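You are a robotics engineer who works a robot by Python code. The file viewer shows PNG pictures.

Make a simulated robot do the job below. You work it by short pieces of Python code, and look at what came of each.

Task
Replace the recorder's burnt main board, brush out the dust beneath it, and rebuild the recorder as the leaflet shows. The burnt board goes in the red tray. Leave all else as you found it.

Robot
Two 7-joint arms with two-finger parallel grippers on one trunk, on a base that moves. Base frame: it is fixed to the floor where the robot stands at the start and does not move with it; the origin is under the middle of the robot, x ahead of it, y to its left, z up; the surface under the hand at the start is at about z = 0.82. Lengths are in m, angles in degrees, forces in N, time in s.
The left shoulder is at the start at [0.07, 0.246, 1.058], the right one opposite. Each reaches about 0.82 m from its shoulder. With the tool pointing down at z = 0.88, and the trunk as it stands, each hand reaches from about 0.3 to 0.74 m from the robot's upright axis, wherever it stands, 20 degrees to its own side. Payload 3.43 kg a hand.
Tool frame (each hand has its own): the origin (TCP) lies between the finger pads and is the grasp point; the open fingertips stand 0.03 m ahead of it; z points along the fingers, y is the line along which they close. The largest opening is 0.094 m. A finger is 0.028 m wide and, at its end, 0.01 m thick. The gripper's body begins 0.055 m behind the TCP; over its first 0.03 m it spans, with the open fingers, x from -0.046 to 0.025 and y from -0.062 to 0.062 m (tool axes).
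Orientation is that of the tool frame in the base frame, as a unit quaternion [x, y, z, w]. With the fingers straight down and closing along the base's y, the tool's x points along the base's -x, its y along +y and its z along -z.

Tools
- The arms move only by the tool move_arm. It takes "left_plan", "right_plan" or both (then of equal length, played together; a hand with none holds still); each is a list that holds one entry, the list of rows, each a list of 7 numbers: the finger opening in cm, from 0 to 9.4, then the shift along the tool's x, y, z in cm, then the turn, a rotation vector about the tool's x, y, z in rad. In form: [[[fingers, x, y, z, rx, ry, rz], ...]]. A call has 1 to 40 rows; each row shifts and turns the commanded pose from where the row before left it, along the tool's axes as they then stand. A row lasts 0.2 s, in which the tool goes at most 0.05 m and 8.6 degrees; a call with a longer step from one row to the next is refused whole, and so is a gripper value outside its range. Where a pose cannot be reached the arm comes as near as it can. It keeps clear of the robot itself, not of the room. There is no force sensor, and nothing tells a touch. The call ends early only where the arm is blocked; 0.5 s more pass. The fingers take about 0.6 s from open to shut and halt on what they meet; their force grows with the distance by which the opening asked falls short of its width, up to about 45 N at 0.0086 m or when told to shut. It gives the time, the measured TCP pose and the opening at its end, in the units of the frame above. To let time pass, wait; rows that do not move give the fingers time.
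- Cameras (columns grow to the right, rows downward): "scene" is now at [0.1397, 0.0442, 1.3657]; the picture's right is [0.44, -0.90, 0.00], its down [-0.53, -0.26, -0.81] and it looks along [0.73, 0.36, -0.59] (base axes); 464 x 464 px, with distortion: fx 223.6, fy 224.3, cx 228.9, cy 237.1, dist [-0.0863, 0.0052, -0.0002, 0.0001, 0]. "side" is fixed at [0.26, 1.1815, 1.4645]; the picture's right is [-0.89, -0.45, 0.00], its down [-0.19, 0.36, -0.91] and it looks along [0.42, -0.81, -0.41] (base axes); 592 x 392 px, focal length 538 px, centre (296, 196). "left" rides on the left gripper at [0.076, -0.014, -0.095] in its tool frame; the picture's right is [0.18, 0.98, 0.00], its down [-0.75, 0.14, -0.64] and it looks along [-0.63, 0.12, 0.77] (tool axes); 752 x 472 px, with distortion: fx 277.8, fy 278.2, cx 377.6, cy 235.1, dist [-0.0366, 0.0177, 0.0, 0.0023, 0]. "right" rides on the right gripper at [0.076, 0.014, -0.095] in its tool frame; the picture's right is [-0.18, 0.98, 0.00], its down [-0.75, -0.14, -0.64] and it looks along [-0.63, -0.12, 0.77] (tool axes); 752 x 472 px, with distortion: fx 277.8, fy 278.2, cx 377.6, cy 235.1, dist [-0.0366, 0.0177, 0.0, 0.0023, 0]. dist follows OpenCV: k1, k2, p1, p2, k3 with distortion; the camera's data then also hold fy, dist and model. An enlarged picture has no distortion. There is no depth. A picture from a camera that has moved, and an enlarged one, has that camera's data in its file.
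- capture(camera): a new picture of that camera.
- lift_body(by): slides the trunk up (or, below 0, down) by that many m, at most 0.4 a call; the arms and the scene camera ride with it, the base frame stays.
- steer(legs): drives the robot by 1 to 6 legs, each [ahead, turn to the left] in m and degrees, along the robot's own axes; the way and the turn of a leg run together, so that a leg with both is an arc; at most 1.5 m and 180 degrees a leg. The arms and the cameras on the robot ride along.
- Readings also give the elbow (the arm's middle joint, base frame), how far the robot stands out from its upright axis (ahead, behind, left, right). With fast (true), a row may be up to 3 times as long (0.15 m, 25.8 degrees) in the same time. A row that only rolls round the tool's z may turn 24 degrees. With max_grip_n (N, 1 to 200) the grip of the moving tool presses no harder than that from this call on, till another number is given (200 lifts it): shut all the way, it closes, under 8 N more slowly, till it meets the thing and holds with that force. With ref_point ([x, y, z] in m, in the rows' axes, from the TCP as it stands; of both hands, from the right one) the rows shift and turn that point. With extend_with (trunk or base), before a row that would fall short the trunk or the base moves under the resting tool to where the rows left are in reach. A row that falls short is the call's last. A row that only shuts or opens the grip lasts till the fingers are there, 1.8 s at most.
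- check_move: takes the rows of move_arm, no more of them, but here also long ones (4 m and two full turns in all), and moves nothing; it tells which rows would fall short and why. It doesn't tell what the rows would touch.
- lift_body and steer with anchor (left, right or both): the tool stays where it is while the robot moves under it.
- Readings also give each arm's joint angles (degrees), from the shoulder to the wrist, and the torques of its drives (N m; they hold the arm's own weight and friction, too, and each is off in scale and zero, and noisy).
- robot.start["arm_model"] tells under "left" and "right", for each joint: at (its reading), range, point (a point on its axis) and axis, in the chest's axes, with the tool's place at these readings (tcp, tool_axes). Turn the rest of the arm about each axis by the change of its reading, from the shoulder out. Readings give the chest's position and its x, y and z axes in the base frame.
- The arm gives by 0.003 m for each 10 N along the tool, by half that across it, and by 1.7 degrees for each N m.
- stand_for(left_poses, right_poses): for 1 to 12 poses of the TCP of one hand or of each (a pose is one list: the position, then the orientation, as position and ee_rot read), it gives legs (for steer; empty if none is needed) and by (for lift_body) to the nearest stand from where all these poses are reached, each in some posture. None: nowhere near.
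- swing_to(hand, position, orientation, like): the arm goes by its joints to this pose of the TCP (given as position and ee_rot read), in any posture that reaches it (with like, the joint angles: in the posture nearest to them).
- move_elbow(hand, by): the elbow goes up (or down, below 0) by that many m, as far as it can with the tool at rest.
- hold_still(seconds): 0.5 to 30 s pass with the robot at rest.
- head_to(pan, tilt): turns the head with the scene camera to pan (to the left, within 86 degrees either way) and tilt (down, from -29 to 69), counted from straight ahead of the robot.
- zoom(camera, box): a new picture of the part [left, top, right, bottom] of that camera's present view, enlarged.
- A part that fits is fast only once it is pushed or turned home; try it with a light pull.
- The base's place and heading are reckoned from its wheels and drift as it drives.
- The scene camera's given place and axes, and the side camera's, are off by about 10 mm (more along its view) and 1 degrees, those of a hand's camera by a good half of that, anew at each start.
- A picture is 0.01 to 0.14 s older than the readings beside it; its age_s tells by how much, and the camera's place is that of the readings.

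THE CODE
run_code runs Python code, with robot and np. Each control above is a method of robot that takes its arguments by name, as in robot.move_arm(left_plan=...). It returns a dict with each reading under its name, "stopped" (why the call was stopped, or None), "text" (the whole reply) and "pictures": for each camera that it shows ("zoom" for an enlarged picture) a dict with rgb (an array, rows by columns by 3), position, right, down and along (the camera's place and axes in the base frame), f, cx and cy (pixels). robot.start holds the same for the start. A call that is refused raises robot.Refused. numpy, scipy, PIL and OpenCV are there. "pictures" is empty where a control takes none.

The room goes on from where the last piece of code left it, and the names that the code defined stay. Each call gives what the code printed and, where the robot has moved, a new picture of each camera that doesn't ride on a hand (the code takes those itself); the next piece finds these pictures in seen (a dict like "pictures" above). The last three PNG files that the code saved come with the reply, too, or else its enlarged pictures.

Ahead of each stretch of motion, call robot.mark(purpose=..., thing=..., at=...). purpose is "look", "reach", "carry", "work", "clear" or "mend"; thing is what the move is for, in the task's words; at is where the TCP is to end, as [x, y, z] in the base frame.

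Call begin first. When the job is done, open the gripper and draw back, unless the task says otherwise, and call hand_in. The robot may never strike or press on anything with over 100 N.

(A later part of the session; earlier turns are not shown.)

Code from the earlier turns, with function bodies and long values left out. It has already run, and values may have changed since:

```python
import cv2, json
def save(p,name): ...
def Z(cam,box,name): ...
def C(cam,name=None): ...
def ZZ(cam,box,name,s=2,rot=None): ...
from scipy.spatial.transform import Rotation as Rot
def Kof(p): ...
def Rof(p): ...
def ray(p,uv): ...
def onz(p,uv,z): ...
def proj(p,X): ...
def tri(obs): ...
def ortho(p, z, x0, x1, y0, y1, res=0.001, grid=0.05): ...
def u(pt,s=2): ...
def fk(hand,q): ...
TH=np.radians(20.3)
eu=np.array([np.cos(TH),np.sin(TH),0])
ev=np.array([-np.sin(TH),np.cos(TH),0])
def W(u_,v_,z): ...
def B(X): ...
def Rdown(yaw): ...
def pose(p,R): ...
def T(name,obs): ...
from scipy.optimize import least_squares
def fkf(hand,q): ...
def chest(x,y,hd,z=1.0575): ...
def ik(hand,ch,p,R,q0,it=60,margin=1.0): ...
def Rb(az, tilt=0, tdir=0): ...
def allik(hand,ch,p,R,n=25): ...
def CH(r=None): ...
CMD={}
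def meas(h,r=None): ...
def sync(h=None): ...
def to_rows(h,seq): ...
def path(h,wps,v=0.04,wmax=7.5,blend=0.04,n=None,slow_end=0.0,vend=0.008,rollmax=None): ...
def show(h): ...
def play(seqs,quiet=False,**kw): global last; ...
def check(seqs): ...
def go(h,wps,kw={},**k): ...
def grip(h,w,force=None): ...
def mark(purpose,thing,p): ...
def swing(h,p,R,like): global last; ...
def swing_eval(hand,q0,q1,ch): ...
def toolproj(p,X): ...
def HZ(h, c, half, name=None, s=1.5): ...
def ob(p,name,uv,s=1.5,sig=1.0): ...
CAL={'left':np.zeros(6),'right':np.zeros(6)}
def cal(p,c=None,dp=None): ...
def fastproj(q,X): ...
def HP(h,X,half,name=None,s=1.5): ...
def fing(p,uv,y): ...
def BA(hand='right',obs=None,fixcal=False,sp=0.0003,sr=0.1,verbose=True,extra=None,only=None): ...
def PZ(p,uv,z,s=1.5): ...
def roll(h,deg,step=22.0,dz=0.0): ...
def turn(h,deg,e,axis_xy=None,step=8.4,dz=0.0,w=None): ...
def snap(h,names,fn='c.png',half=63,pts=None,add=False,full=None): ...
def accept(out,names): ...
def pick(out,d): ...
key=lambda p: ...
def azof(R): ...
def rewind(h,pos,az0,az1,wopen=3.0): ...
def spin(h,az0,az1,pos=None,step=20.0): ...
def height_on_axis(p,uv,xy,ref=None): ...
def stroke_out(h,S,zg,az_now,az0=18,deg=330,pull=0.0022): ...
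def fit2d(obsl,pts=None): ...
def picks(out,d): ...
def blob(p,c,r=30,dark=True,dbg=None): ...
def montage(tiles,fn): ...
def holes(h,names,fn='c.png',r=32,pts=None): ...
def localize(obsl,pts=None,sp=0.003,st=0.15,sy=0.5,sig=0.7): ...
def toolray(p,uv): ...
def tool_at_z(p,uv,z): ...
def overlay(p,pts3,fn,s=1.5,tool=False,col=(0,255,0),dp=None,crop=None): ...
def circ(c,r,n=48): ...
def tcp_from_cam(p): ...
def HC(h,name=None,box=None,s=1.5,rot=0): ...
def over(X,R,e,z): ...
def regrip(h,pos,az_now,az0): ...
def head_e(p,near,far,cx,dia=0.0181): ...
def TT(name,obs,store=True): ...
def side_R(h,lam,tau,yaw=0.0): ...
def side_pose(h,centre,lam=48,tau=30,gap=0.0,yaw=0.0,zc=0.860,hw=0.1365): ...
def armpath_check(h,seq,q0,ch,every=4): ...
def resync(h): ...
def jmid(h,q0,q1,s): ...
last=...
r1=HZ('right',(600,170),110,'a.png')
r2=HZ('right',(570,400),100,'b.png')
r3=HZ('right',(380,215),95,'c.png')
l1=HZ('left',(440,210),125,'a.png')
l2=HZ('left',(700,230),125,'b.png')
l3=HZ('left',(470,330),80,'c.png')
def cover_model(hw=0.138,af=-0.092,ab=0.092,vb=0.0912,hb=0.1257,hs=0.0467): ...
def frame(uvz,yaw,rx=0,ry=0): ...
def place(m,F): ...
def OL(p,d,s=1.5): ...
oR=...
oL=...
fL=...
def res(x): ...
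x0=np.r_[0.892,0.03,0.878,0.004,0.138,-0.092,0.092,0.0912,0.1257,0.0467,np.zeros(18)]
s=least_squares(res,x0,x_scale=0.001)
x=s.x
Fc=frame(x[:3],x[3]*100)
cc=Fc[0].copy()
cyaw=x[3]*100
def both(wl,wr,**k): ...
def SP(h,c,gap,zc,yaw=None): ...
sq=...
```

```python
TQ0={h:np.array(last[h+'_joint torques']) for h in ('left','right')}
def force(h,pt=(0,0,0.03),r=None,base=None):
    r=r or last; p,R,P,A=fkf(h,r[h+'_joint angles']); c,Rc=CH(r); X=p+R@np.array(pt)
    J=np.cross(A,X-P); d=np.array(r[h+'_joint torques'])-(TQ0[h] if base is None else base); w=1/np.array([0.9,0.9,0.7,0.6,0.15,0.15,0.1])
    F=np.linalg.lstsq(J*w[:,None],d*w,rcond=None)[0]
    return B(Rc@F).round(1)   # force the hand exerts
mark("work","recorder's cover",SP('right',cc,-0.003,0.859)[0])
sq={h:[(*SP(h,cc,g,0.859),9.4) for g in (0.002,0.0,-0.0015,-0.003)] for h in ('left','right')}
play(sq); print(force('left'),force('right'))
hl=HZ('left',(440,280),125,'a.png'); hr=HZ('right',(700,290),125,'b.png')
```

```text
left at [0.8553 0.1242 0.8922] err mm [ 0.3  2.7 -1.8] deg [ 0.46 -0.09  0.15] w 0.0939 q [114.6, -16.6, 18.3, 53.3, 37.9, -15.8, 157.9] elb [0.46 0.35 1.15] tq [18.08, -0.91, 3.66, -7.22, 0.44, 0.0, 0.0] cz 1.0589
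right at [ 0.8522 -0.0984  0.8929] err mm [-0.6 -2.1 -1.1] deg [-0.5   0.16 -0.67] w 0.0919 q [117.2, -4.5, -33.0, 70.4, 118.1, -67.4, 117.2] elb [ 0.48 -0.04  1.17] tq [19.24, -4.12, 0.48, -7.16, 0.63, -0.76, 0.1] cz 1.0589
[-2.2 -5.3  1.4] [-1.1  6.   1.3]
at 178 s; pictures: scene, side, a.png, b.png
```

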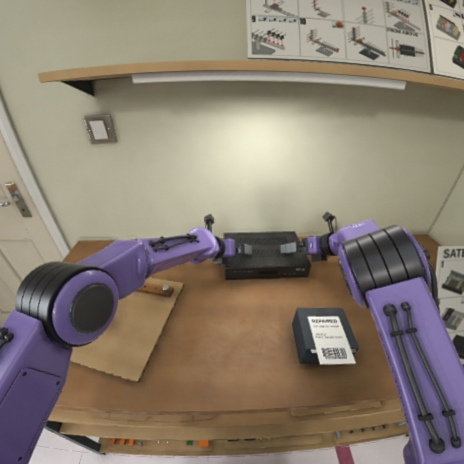

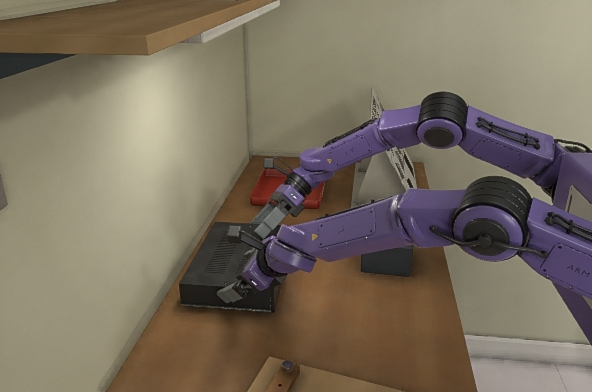

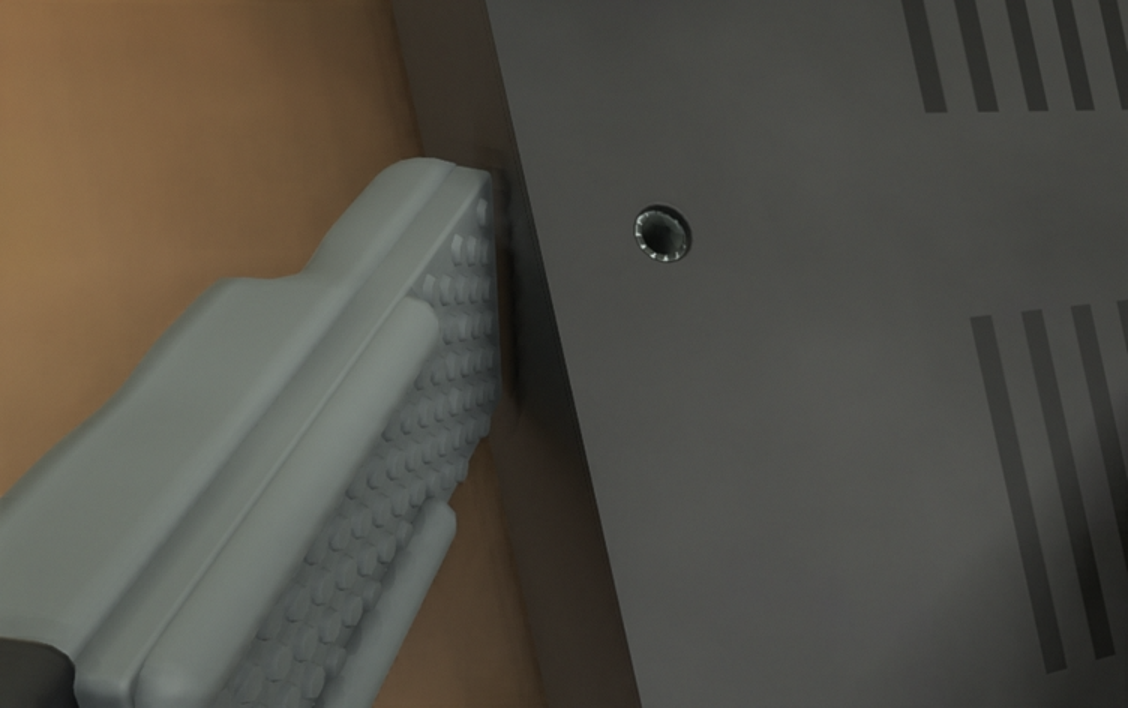

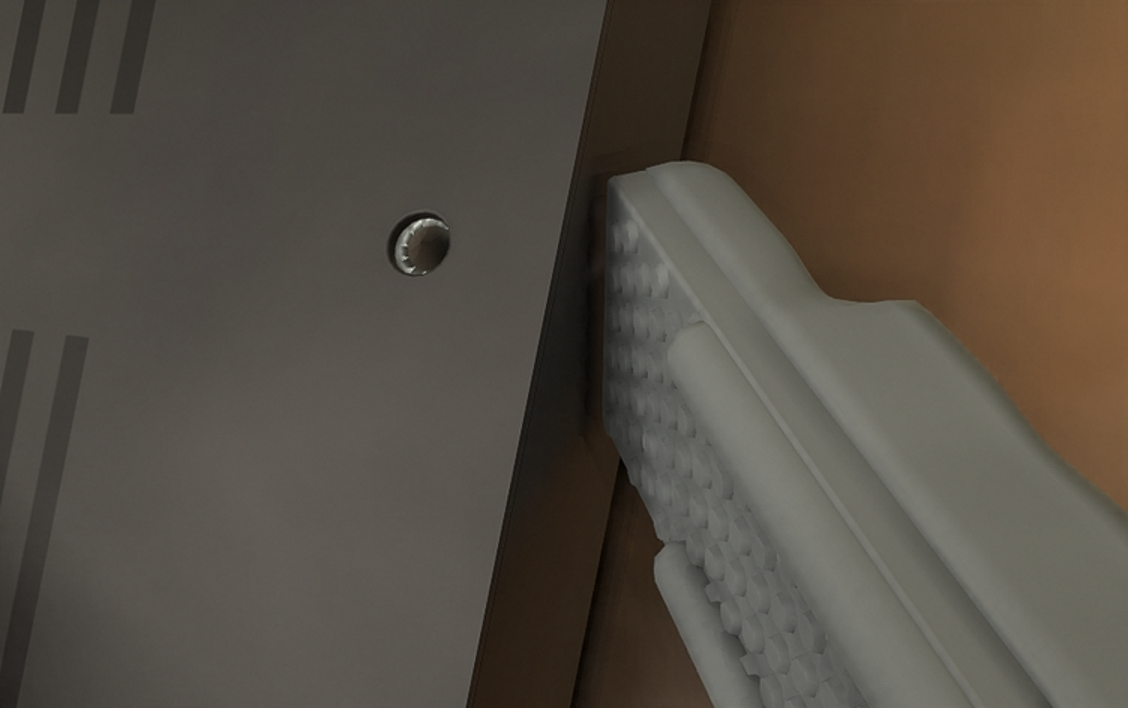

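```python
GAP=-0.0075
sq={h:[(*SP(h,cc,g,z),9.4) for g,z in ((-0.005,0.859),(GAP,0.859),(GAP,0.860),(GAP,0.8625),(GAP,0.866),(GAP,0.869),(GAP,0.871))] for h in ('left','right')}
play(sq); print(force('left'),force('right'))
ZZ('side',[170,215,300,320],'a.png',s=2)
hr=HC('right','b.png')
```

```text
left at [0.8562 0.1244 0.9043] err mm [ 1.3  7.4 -1.7] deg [1.13 0.05 1.11] w 0.094 q [116.3, -18.3, 16.0, 53.0, 38.6, -17.4, 161.4] elb [0.46 0.35 1.15] tq [19.31, -4.38, 6.73, -8.57, 1.03, -0.16, -0.02] cz 1.0585
right at [ 0.8514 -0.0985  0.904 ] err mm [-1.4 -6.7 -2. ] deg [-1.14  0.41 -1.32] w 0.093 q [119.0, -5.4, -33.1, 71.5, 116.9, -66.5, 118.3] elb [ 0.47 -0.03  1.18] tq [19.35, -8.65, 3.67, -9.27, 1.01, -2.13, 0.11] cz 1.0585
[ -2.5 -12.5   3.4] [-1.6 14.6  2.7]
at 180 s; pictures: scene, side, a.png, b.png
```

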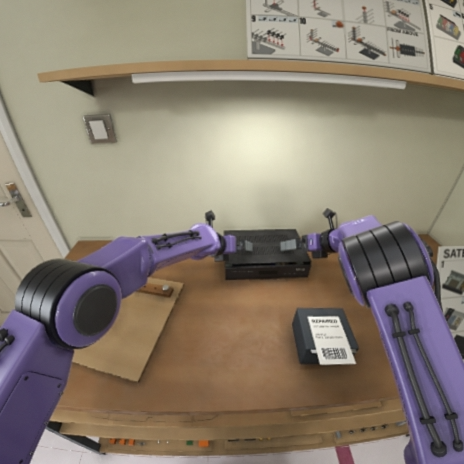

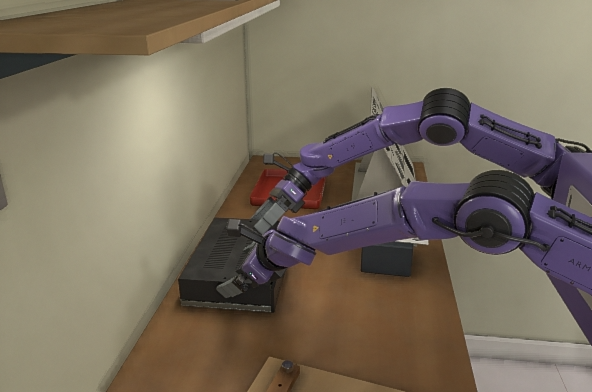

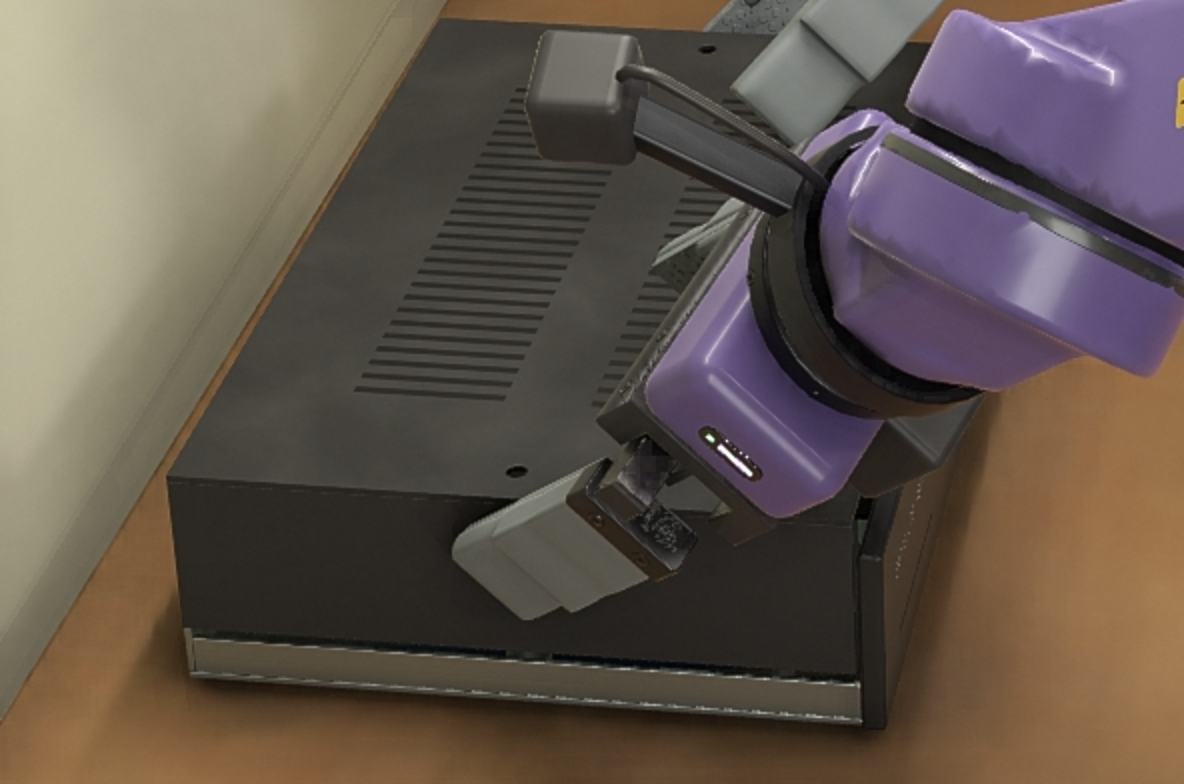

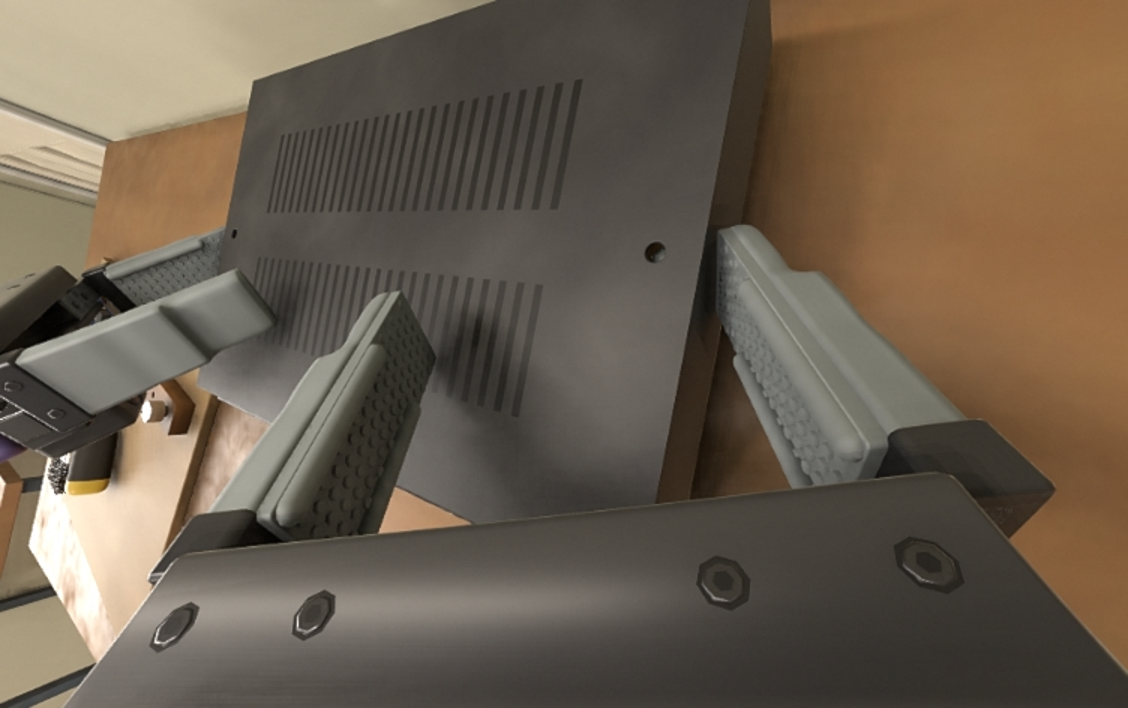

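```python
cput=W(0.9285,0.3365,0)
mark("carry","recorder's cover",SP('right',cput,GAP,0.851)[0])
mid=cc+(cput-cc)*0.92
sq=both(*[[(*SP(h,cc,GAP,0.936),9.4),(*SP(h,cput,GAP,0.932),9.4),(*SP(h,cput,GAP,0.875),9.4)] for h in ('left','right')],v=0.02,blend=0.014)
print(len(sq['left']),check(sq))
```

```text
24 every row is in reach
at 180 s; pictures: scene, side
```

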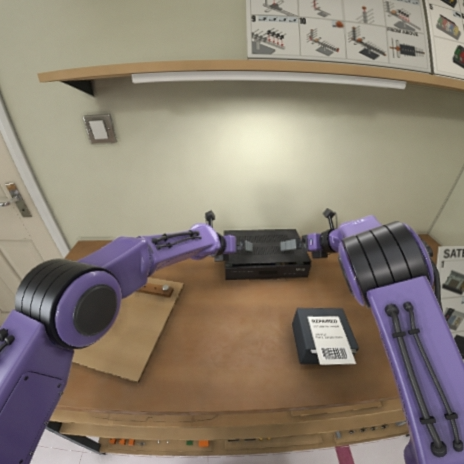

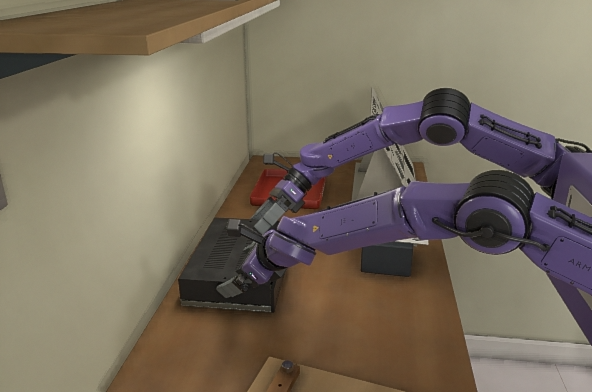

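```python
sq=both(*[[(*SP(h,cc,GAP,0.936),9.4),(*SP(h,cput,GAP,0.932),9.4),(*SP(h,cput,GAP,0.878),9.4)] for h in ('left','right')],v=0.016,blend=0.014)
play(sq); print(force('left'),force('right'))
hl=HC('left','a.png'); hr=HC('right','b.png')
zs1=ZZ('side',[100,200,330,392],'c.png',s=1.6)
```

```text
left at [0.8944 0.4484 0.9109] err mm [-0.1  7.2 -2.1] deg [1.03 0.08 1.06] w 0.0939 q [113.8, 19.7, 19.3, 51.8, 38.7, -40.1, 139.5] elb [0.46 0.53 1.14] tq [19.71, -8.44, 8.6, -4.48, 1.79, -1.18, -0.03] cz 1.0585
right at [0.8924 0.2277 0.9102] err mm [-0.  -4.7 -2.8] deg [-0.96  0.33 -1.11] w 0.0927 q [113.6, -19.4, -0.1, 46.9, 62.2, -26.8, 154.3] elb [0.47 0.05 1.14] tq [20.34, -4.52, 5.66, -11.1, 0.9, -0.28, 0.07] cz 1.0585
[  0.4 -17.8   3.3] [-0.6 11.3  4.2]
at 186 s; pictures: scene, side, a.png, b.png, c.png
```

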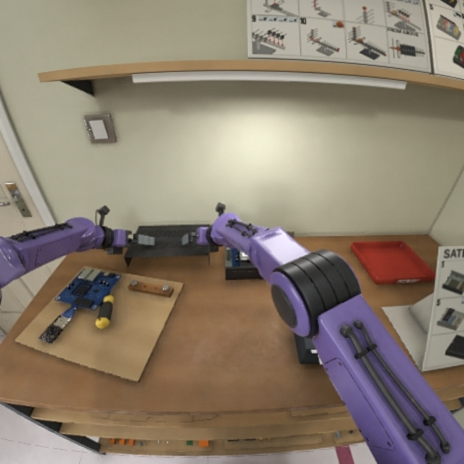

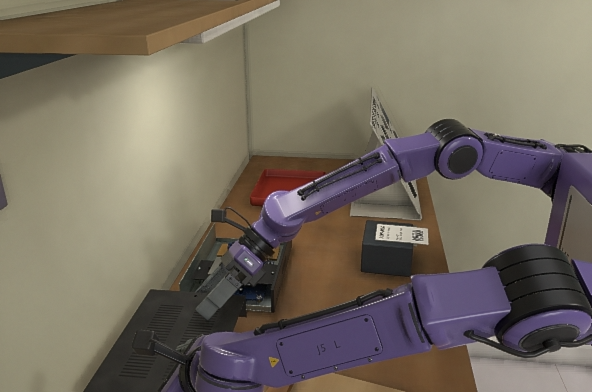

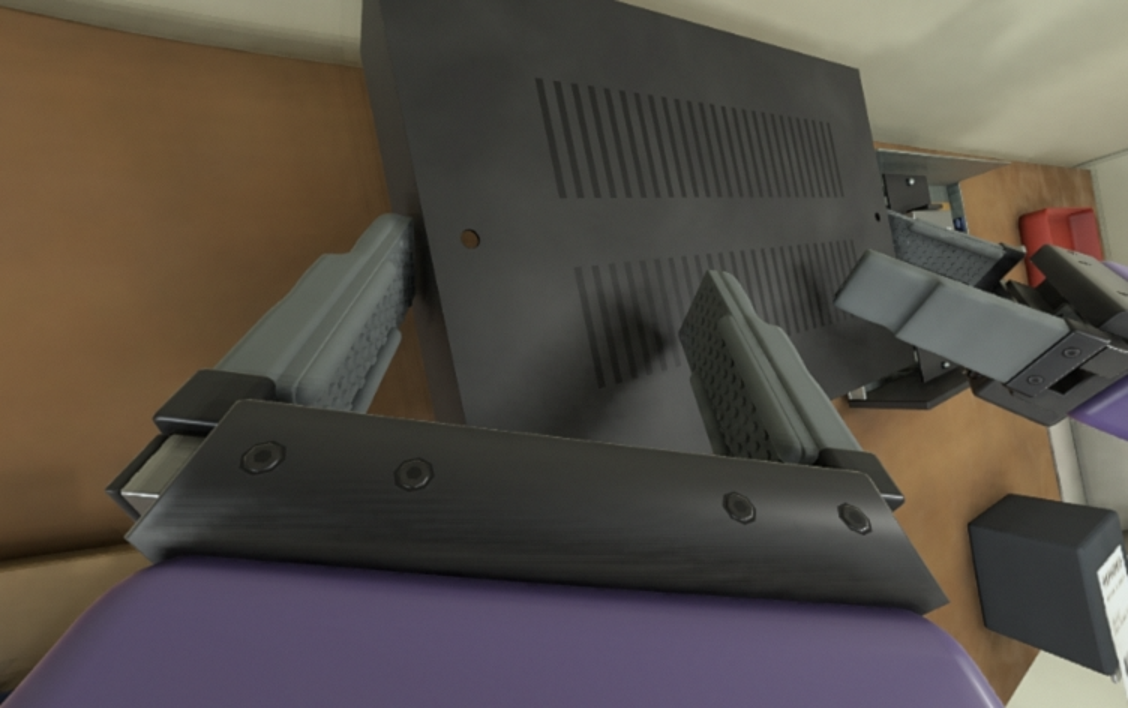

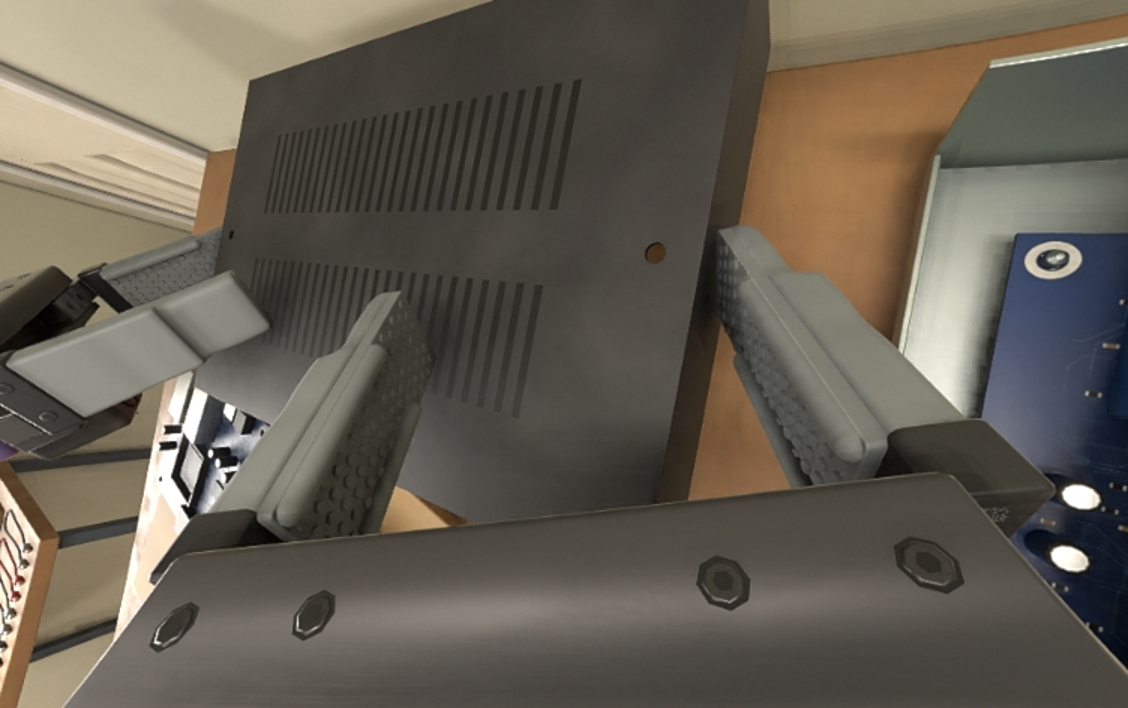

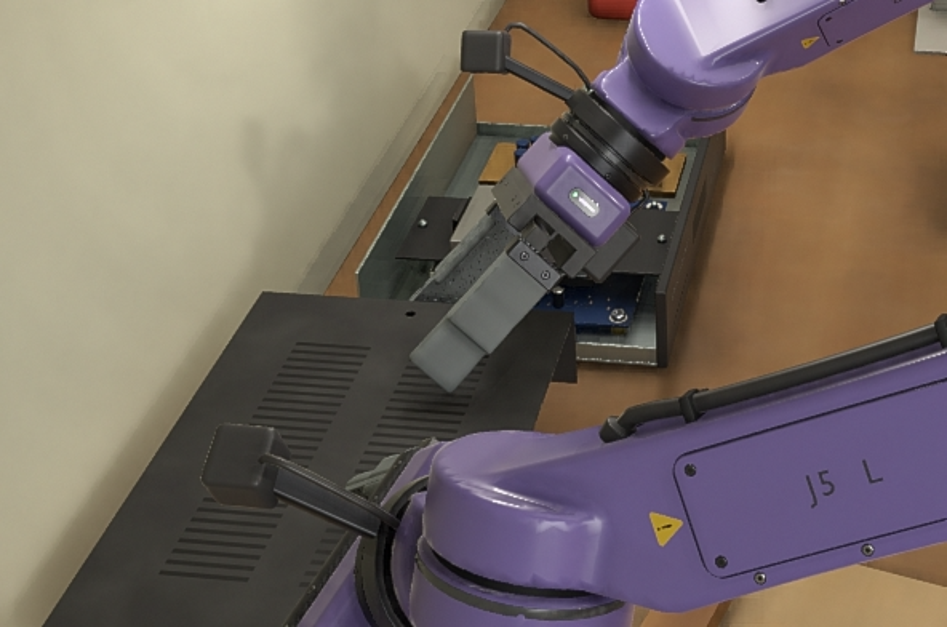

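```python
def boxpts(lo,hi,st=0.004):
    ax=[np.linspace(a,b,max(2,int((b-a)/st)+1)) for a,b in zip(lo,hi)]; g=np.stack(np.meshgrid(*ax,indexing='ij'),-1).reshape(-1,3)
    on=((np.abs(g-lo)<1e-9)|(np.abs(g-hi)<1e-9)).any(1); return g[on]
def handpts(w=0.094):
    h=w/2; L=[]
    for s in (1,-1):
        for lo,hi in (((-0.014,h,0.008),(0.014,h+0.0105,0.03)),((-0.0145,h,-0.042),(0.0145,h+0.018,0.008)),((-0.016,h,-0.055),(0.016,h+0.024,-0.042))):
            b=boxpts(np.array(lo),np.array(hi)); b[:,1]*=s; L.append(b)
    L+=[boxpts(np.array(a),np.array(b),0.006) for a,b in (((-0.025,-0.062,-0.115),(0.025,0.062,-0.055)),((-0.047,-0.024,-0.11),(-0.025,0.024,-0.055)),((-0.045,-0.045,-0.23),(0.045,0.045,-0.115)),((0.06,-0.035,-0.13),(0.11,0.035,-0.075)))]
    return np.vstack(L)
def clear(p,R,boxes,w=0.094,extra=None):
    P=handpts(w); P=P if extra is None else np.vstack([P,extra]); P=B(P@R.T+p); out={}
    for n,(lo,hi) in boxes.items():
        d=np.maximum(np.maximum(np.array(lo)-P,P-np.array(hi)),0); out[n]=round(float(np.linalg.norm(d,axis=1).min()),4)
    return out
env={'post':((0.882,0.131,0.82),(0.894,0.143,0.877)),'front':((0.789,-0.127,0.82),(0.797,0.151,0.879)),'back':((0.977,-0.127,0.82),(0.982,0.149,0.877)),'disk':((0.8,0.03,0.82),(0.97,0.12,0.875)),'side':((0.8,0.145,0.82),(0.98,0.15,0.842))}
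for g in (0,0.006): print(clear(*SP('right',cput,g,0.849),env))
print('mat edge',PZ(hl,[(5,568),(125,546)],0.828),'bench back',PZ(hl,[(10,8),(355,67)],0.822),PZ(hr,[(775,70),(1100,17)],0.822))
print('cover holes',PZ(hl,(471,238),0.895),PZ(hr,(655,252),0.895))
env2={'board':((0.67,0.485,0.82),(0.84,0.67,0.86)),'block':((0.72,0.305,0.82),(0.785,0.45,0.856))}
print(clear(*SP('left',cput,0.005,0.849),env2))
```

```text
{'post': 0.0, 'front': 0.0252, 'back': 0.0524, 'disk': 0.0173, 'side': 0.02}
{'post': 0.0, 'front': 0.0239, 'back': 0.0501, 'disk': 0.0119, 'side': 0.0153}
mat edge [[0.8633 0.6006 0.828 ]
 [0.8589 0.5772 0.828 ]] bench back [[1.0376 0.5739 0.822 ]
 [1.0351 0.4745 0.822 ]] [[1.0286 0.202  0.822 ]
 [1.0269 0.113  0.822 ]]
cover holes [0.9311 0.4622 0.895 ] [0.9275 0.2145 0.895 ]
{'board': 0.0159, 'block': 0.0516}
at 186 s; pictures: none, as the robot has not moved
```

```python
env['post']=((0.885,0.132,0.82),(0.895,0.142,0.877))
for du,dv in ((0,0),(0.005,0.01),(0.006,0.016),(0.007,0.022),(0.008,0.03)):
    c=cput+du*eu+dv*ev; print(du,dv,[clear(*SP('right',c,g,0.850),env)['post'] for g in (0,0.004)])
print('now',clear(*meas('right'),env))
lm=HZ('left',(90,560),80,'a.png')
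zz=ZZ('scene',[100,205,260,305],'b.png',s=2)
```

```text
0 0 [0.0026, 0.0025]
0.005 0.01 [0.0088, 0.0052]
0.006 0.016 [0.0134, 0.0099]
0.007 0.022 [0.0181, 0.0147]
0.008 0.03 [0.0253, 0.0215]
now {'post': 0.0233, 'front': 0.0481, 'back': 0.0563, 'disk': 0.0364, 'side': 0.0393}
at 186 s; pictures: a.png, b.png
```

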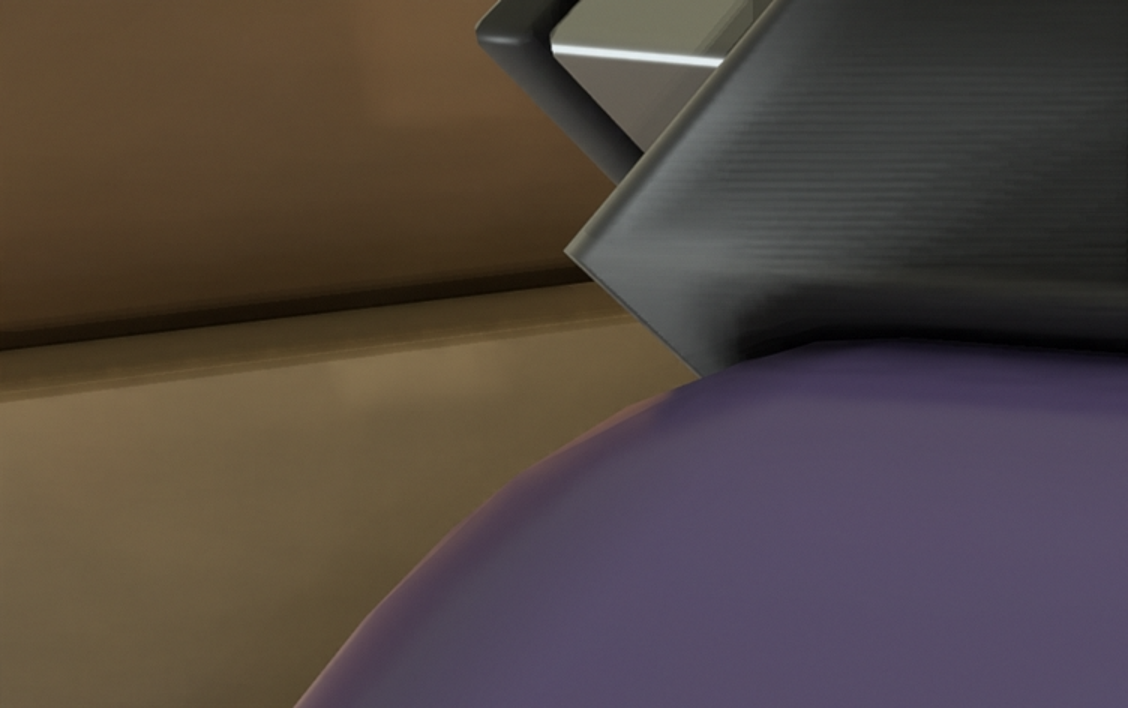

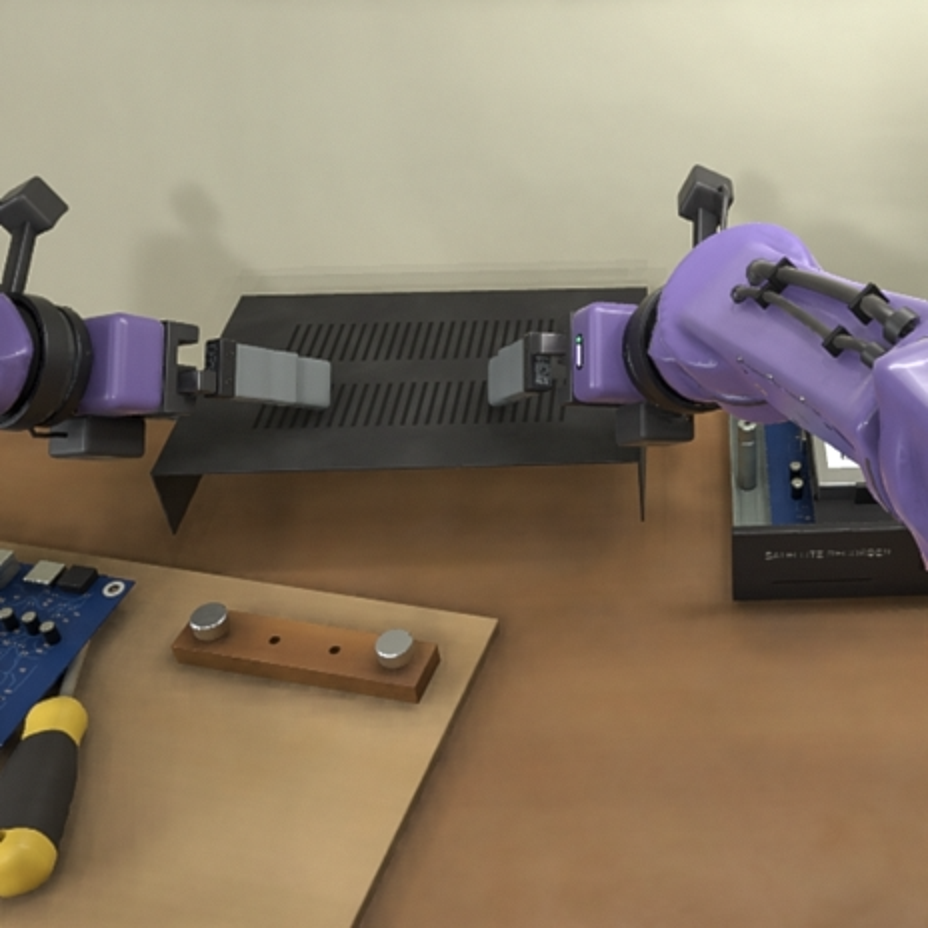

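```python
cput=cput+0.0045*eu+0.012*ev
TQ1={h:np.array(last[h+'_joint torques']) for h in ('left','right')}
sq=both(*[[(*SP(h,cput,GAP,0.864),9.4),(*SP(h,cput,GAP,0.8495),9.4)] for h in ('left','right')],v=0.008,blend=0.005,slow_end=0.008,vend=0.003)
play(sq); print(force('left',base=TQ1['left']),force('right',base=TQ1['right']))
hr=HC('right','b.png'); hl=HC('left')
print(B(hl['tcp'][0]),B(hr['tcp'][0]))
zz=ZZ('scene',[100,205,260,305],'a.png',s=2)
```

```text
left at [0.8989 0.4617 0.885 ] err mm [-0.1  8.5  0.5] deg [0.96 0.21 1.  ] w 0.0939 q [108.4, 20.1, 20.7, 46.8, 39.6, -41.5, 137.7] elb [0.47 0.53 1.12] tq [19.73, -8.04, 8.39, -3.88, 1.81, -1.08, -0.11] cz 1.0577
right at [0.8965 0.2383 0.8837] err mm [-0.5 -6.2 -0.8] deg [-0.87  0.22 -1.11] w 0.0926 q [107.1, -20.8, -2.5, 40.2, 60.7, -26.4, 156.9] elb [0.48 0.05 1.11] tq [19.75, -5.69, 5.19, -10.49, 0.81, -0.31, 0.08] cz 1.0577
[ 0.7  0.  -0.6] [ 1.   0.7 -1.6]
[0.901  0.4605 0.8854] [0.8963 0.2392 0.8832]
at 188 s; pictures: scene, side, b.png, a.png
```

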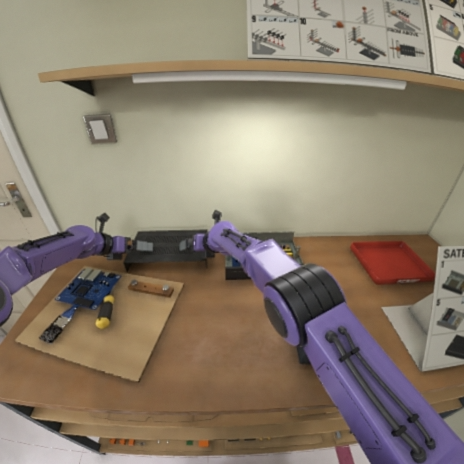

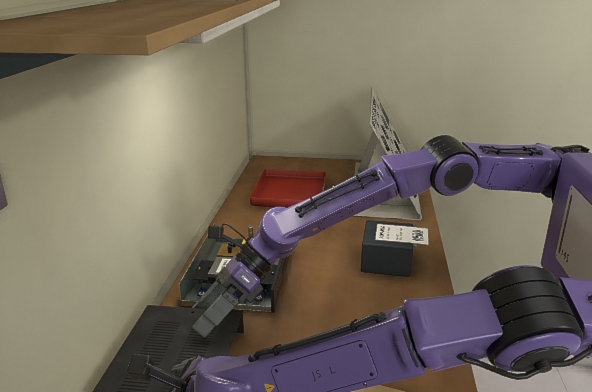

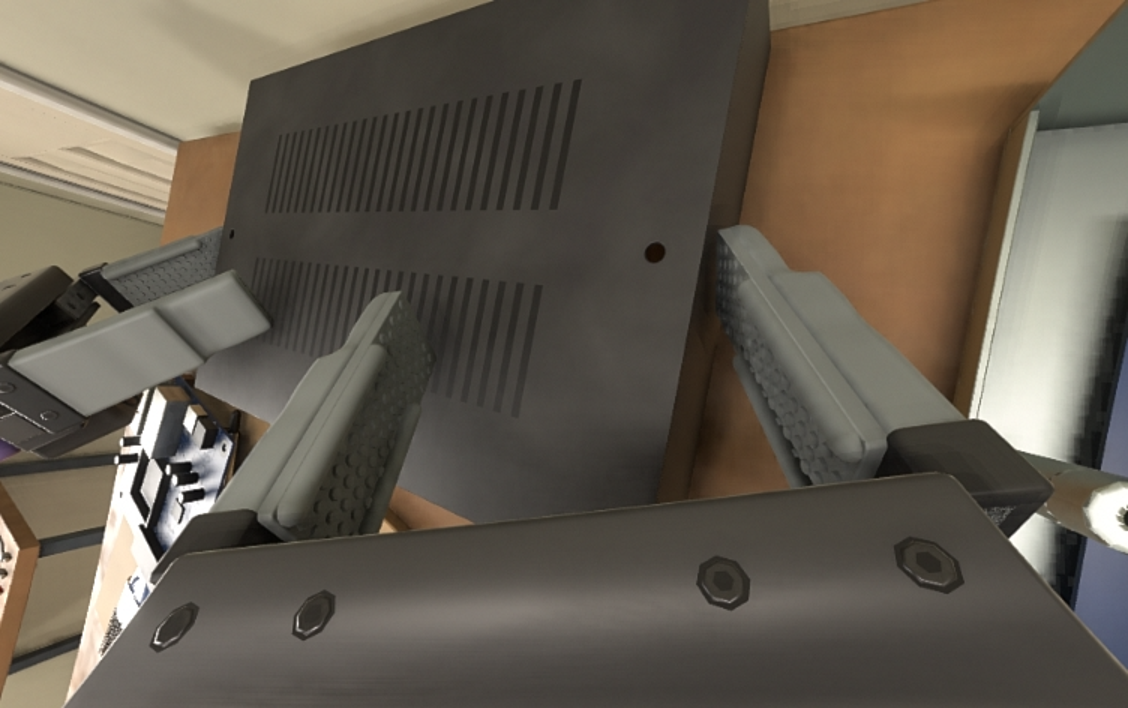

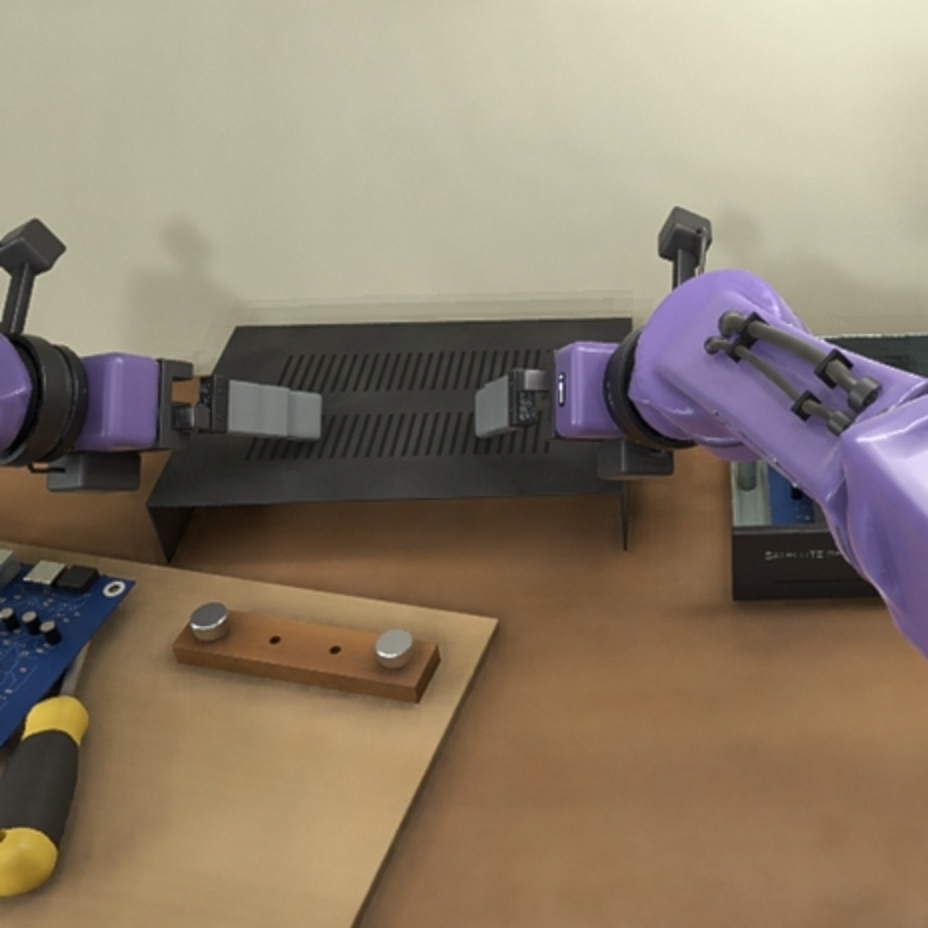

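```python
mark("clear","recorder's cover",SP('right',cput,0.012,0.93)[0])
sq={h:[(*SP(h,cput,g,z),9.4) for g,z in ((-0.005,0.8485),(-0.002,0.8485),(0.001,0.849),(0.003,0.853),(0.005,0.862),(0.007,0.877),(0.010,0.897),(0.012,0.915),(0.012,0.926),(0.012,0.93))] for h in ('left','right')}
play(sq)
hr=HC('right','b.png'); hl=HC('left','c.png')
zs2=ZZ('side',[170,215,300,320],'a.png',s=2)
```

```text
left at [0.8992 0.4731 0.9638] err mm [-0.   0.4 -1.2] deg [ 0.17  0.06 -0.26] w 0.0939 q [115.4, 20.3, 18.3, 44.7, 39.0, -50.7, 146.9] elb [0.46 0.54 1.15] tq [18.75, -2.22, 2.84, -6.53, 0.57, 0.29, 0.08] cz 1.0577
right at [0.8947 0.2246 0.9637] err mm [-2.1 -0.4 -1.3] deg [-0.19  0.08 -0.14] w 0.0916 q [117.6, -18.9, -0.9, 45.2, 60.7, -33.1, 161.1] elb [0.46 0.05 1.16] tq [20.09, 3.42, 0.14, -7.68, 0.04, 0.61, 0.18] cz 1.0577
at 190 s; pictures: scene, side, b.png, c.png, a.png
```

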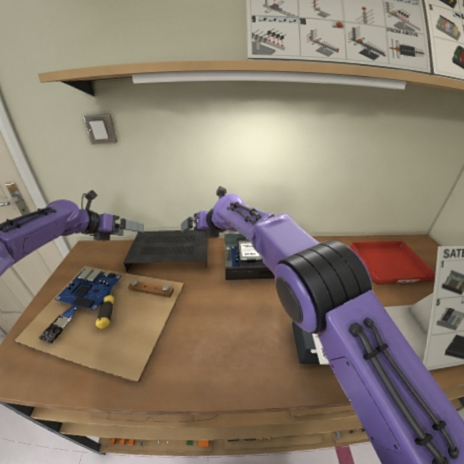

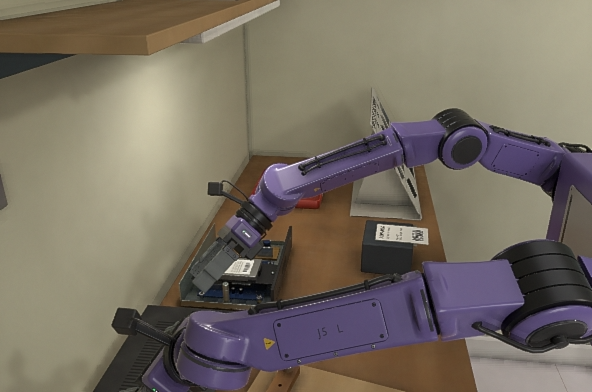

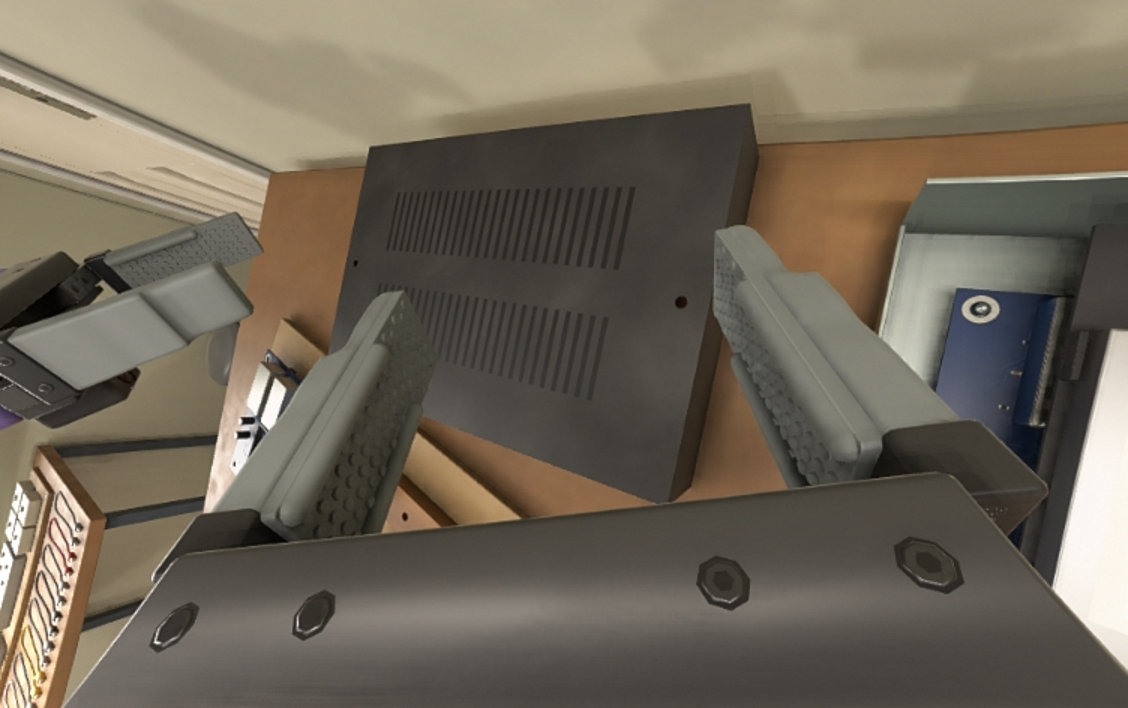

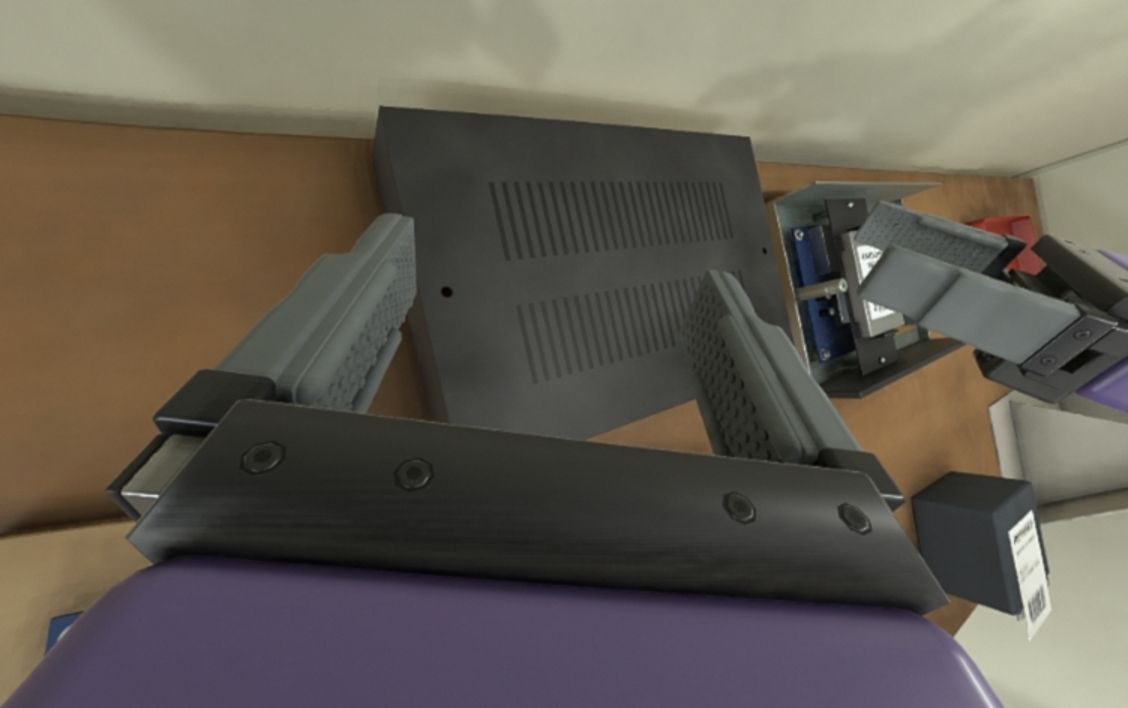

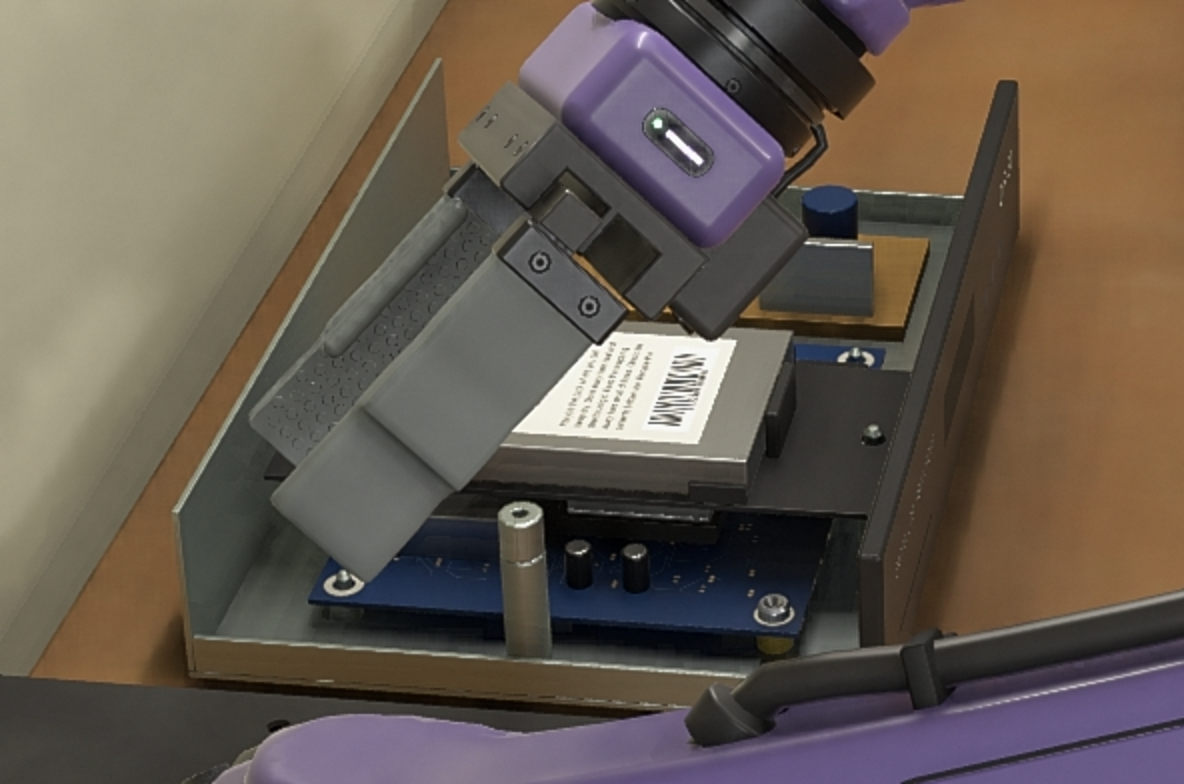

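```python
resync('left'); resync('right'); ch=CH()
pL=W(0.775,0.58,0.955); RL=Rb(166,10,-14)
pR=W(0.80,0.02,1.0); RR=Rb(180,12,0)
qL,e,P=ik('left',ch,pL,RL,[125,10,10,70,30,-75,0]); print(qL,e)
qR,e,P=ik('right',ch,pR,RR,[130,0,0,60,30,-75,20]); print(qR,e)
mL=jmid('left',last['left_joint angles'],qL,0.5); mR=jmid('right',last['right_joint angles'],qR,0.5)
wl=[(W(0.83,0.53,0.99),mL[1],8.5),(pL,RL,7.5)]; wr=[(W(0.84,0.11,1.0),mR[1],9.4),(pR,RR,9.4)]
sq=both(wl,wr,wmax=8.2,blend=0.1)
armpath_check('left',sq['left'],last['left_joint angles'],ch,6); armpath_check('right',sq['right'],last['right_joint angles'],ch,6)
for h in sq: print(h,'max u',max(B(handpts()@R.T+p)[:,0].max() for p,R,w in sq[h]).round(3),'min z',min((handpts()@R.T+p)[:,2].min() for p,R,w in sq[h]).round(3))
print(len(sq['left']),check(sq))
```

```text
[132.2821  14.5755  -3.3594  60.3453  17.5186 -72.8664  -7.4409] 3.778142143791242e-05
[135.4606  -8.4011  -1.5259  59.9165  27.2732 -74.8529  25.3966] 4.549880481191172e-06
0 [0.899 0.474 0.964] [115.  20.  18.  44.  39. -52. 146.] 0.0 [0.46 0.54 1.15]
6 [0.868 0.5   0.976] [118.  23.  20.  43.  30. -66. 117.] 0.0 [0.45 0.55 1.16]
12 [0.832 0.528 0.987] [126.  25.  19.  50.  16. -70.  80.] 0.0 [0.43 0.56 1.19]
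18 [0.802 0.555 0.972] [125.  27.  22.  50.   5. -81.  43.] 0.0 [0.43 0.57 1.19]
24 [0.776 0.579 0.956] [129.  30.  23.  60. -12. -79.  10.] 0.0 [0.41 0.58 1.2 ]
25 [0.775 0.58  0.955] [129.  30.  23.  60. -13. -78.   9.] 0.0 [0.41 0.58 1.2 ]
0 [0.894 0.223 0.964] [118. -19.  -1.  46.  61. -33. 160.] 0.0001 [0.46 0.04 1.16]
6 [0.87  0.172 0.98 ] [125. -13.   2.  52.  53. -46. 128.] 0.0 [0.46 0.02 1.2 ]
12 [0.842 0.114 0.997] [132.  -9.   3.  59.  41. -55.  94.] 0.0 [ 0.44 -0.    1.23]
18 [0.819 0.064 1.   ] [132.  -5.   5.  56.  30. -70.  62.] 0.0 [ 0.44 -0.02  1.23]
24 [0.801 0.022 1.   ] [135.  -4.   6.  60.  18. -75.  31.] 0.0 [ 0.43 -0.03  1.24]
25 [0.8  0.02 1.  ] [135.  -4.   6.  60.  17. -75.  30.] 0.0 [ 0.43 -0.03  1.24]
left max u 0.949 min z 0.916
right max u 0.943 min z 0.916
26 every row is in reach
at 190 s; pictures: scene, side
```

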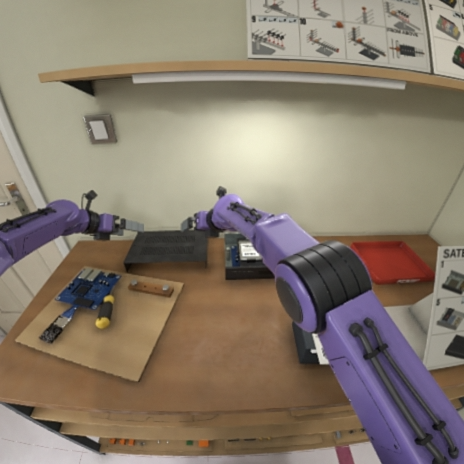

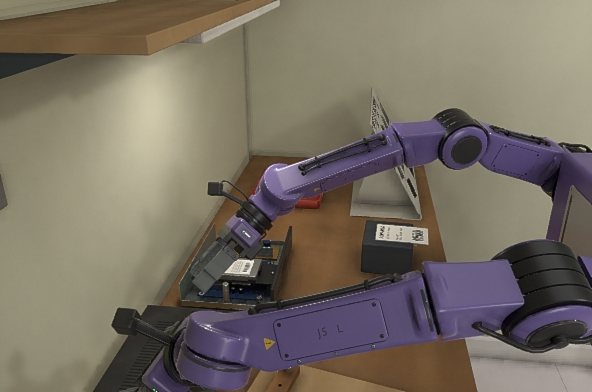

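```python
cov_r=HZ('right',(560,260),250); cov_rf=hr
mark("reach","new main board (it lies on the tools)",W(0.795,0.585,0.878))
play(sq)
hl=HC('left','a.png'); hr=HC('right','b.png')
```

```text
left at [0.7725 0.5795 0.9559] err mm [-2.5 -0.5  0.9] deg [-0.08  0.15  0.36] w 0.0757 q [129.9, 30.1, 22.6, 60.9, -12.9, -78.4, 9.4] elb [0.41 0.58 1.2 ] tq [15.92, -4.01, 4.19, -5.39, 0.0, 0.06, 0.04] cz 1.0577
right at [0.8025 0.0178 1.0004] err mm [ 2.5 -2.2  0.4] deg [ 0.03 -0.13  0.09] w 0.0916 q [135.1, -3.8, 5.3, 59.4, 18.2, -75.0, 29.3] elb [ 0.43 -0.03  1.24] tq [18.2, 1.41, 0.86, -7.69, -0.32, 0.33, 0.24] cz 1.0577
at 196 s; pictures: scene, side, a.png, b.png
```

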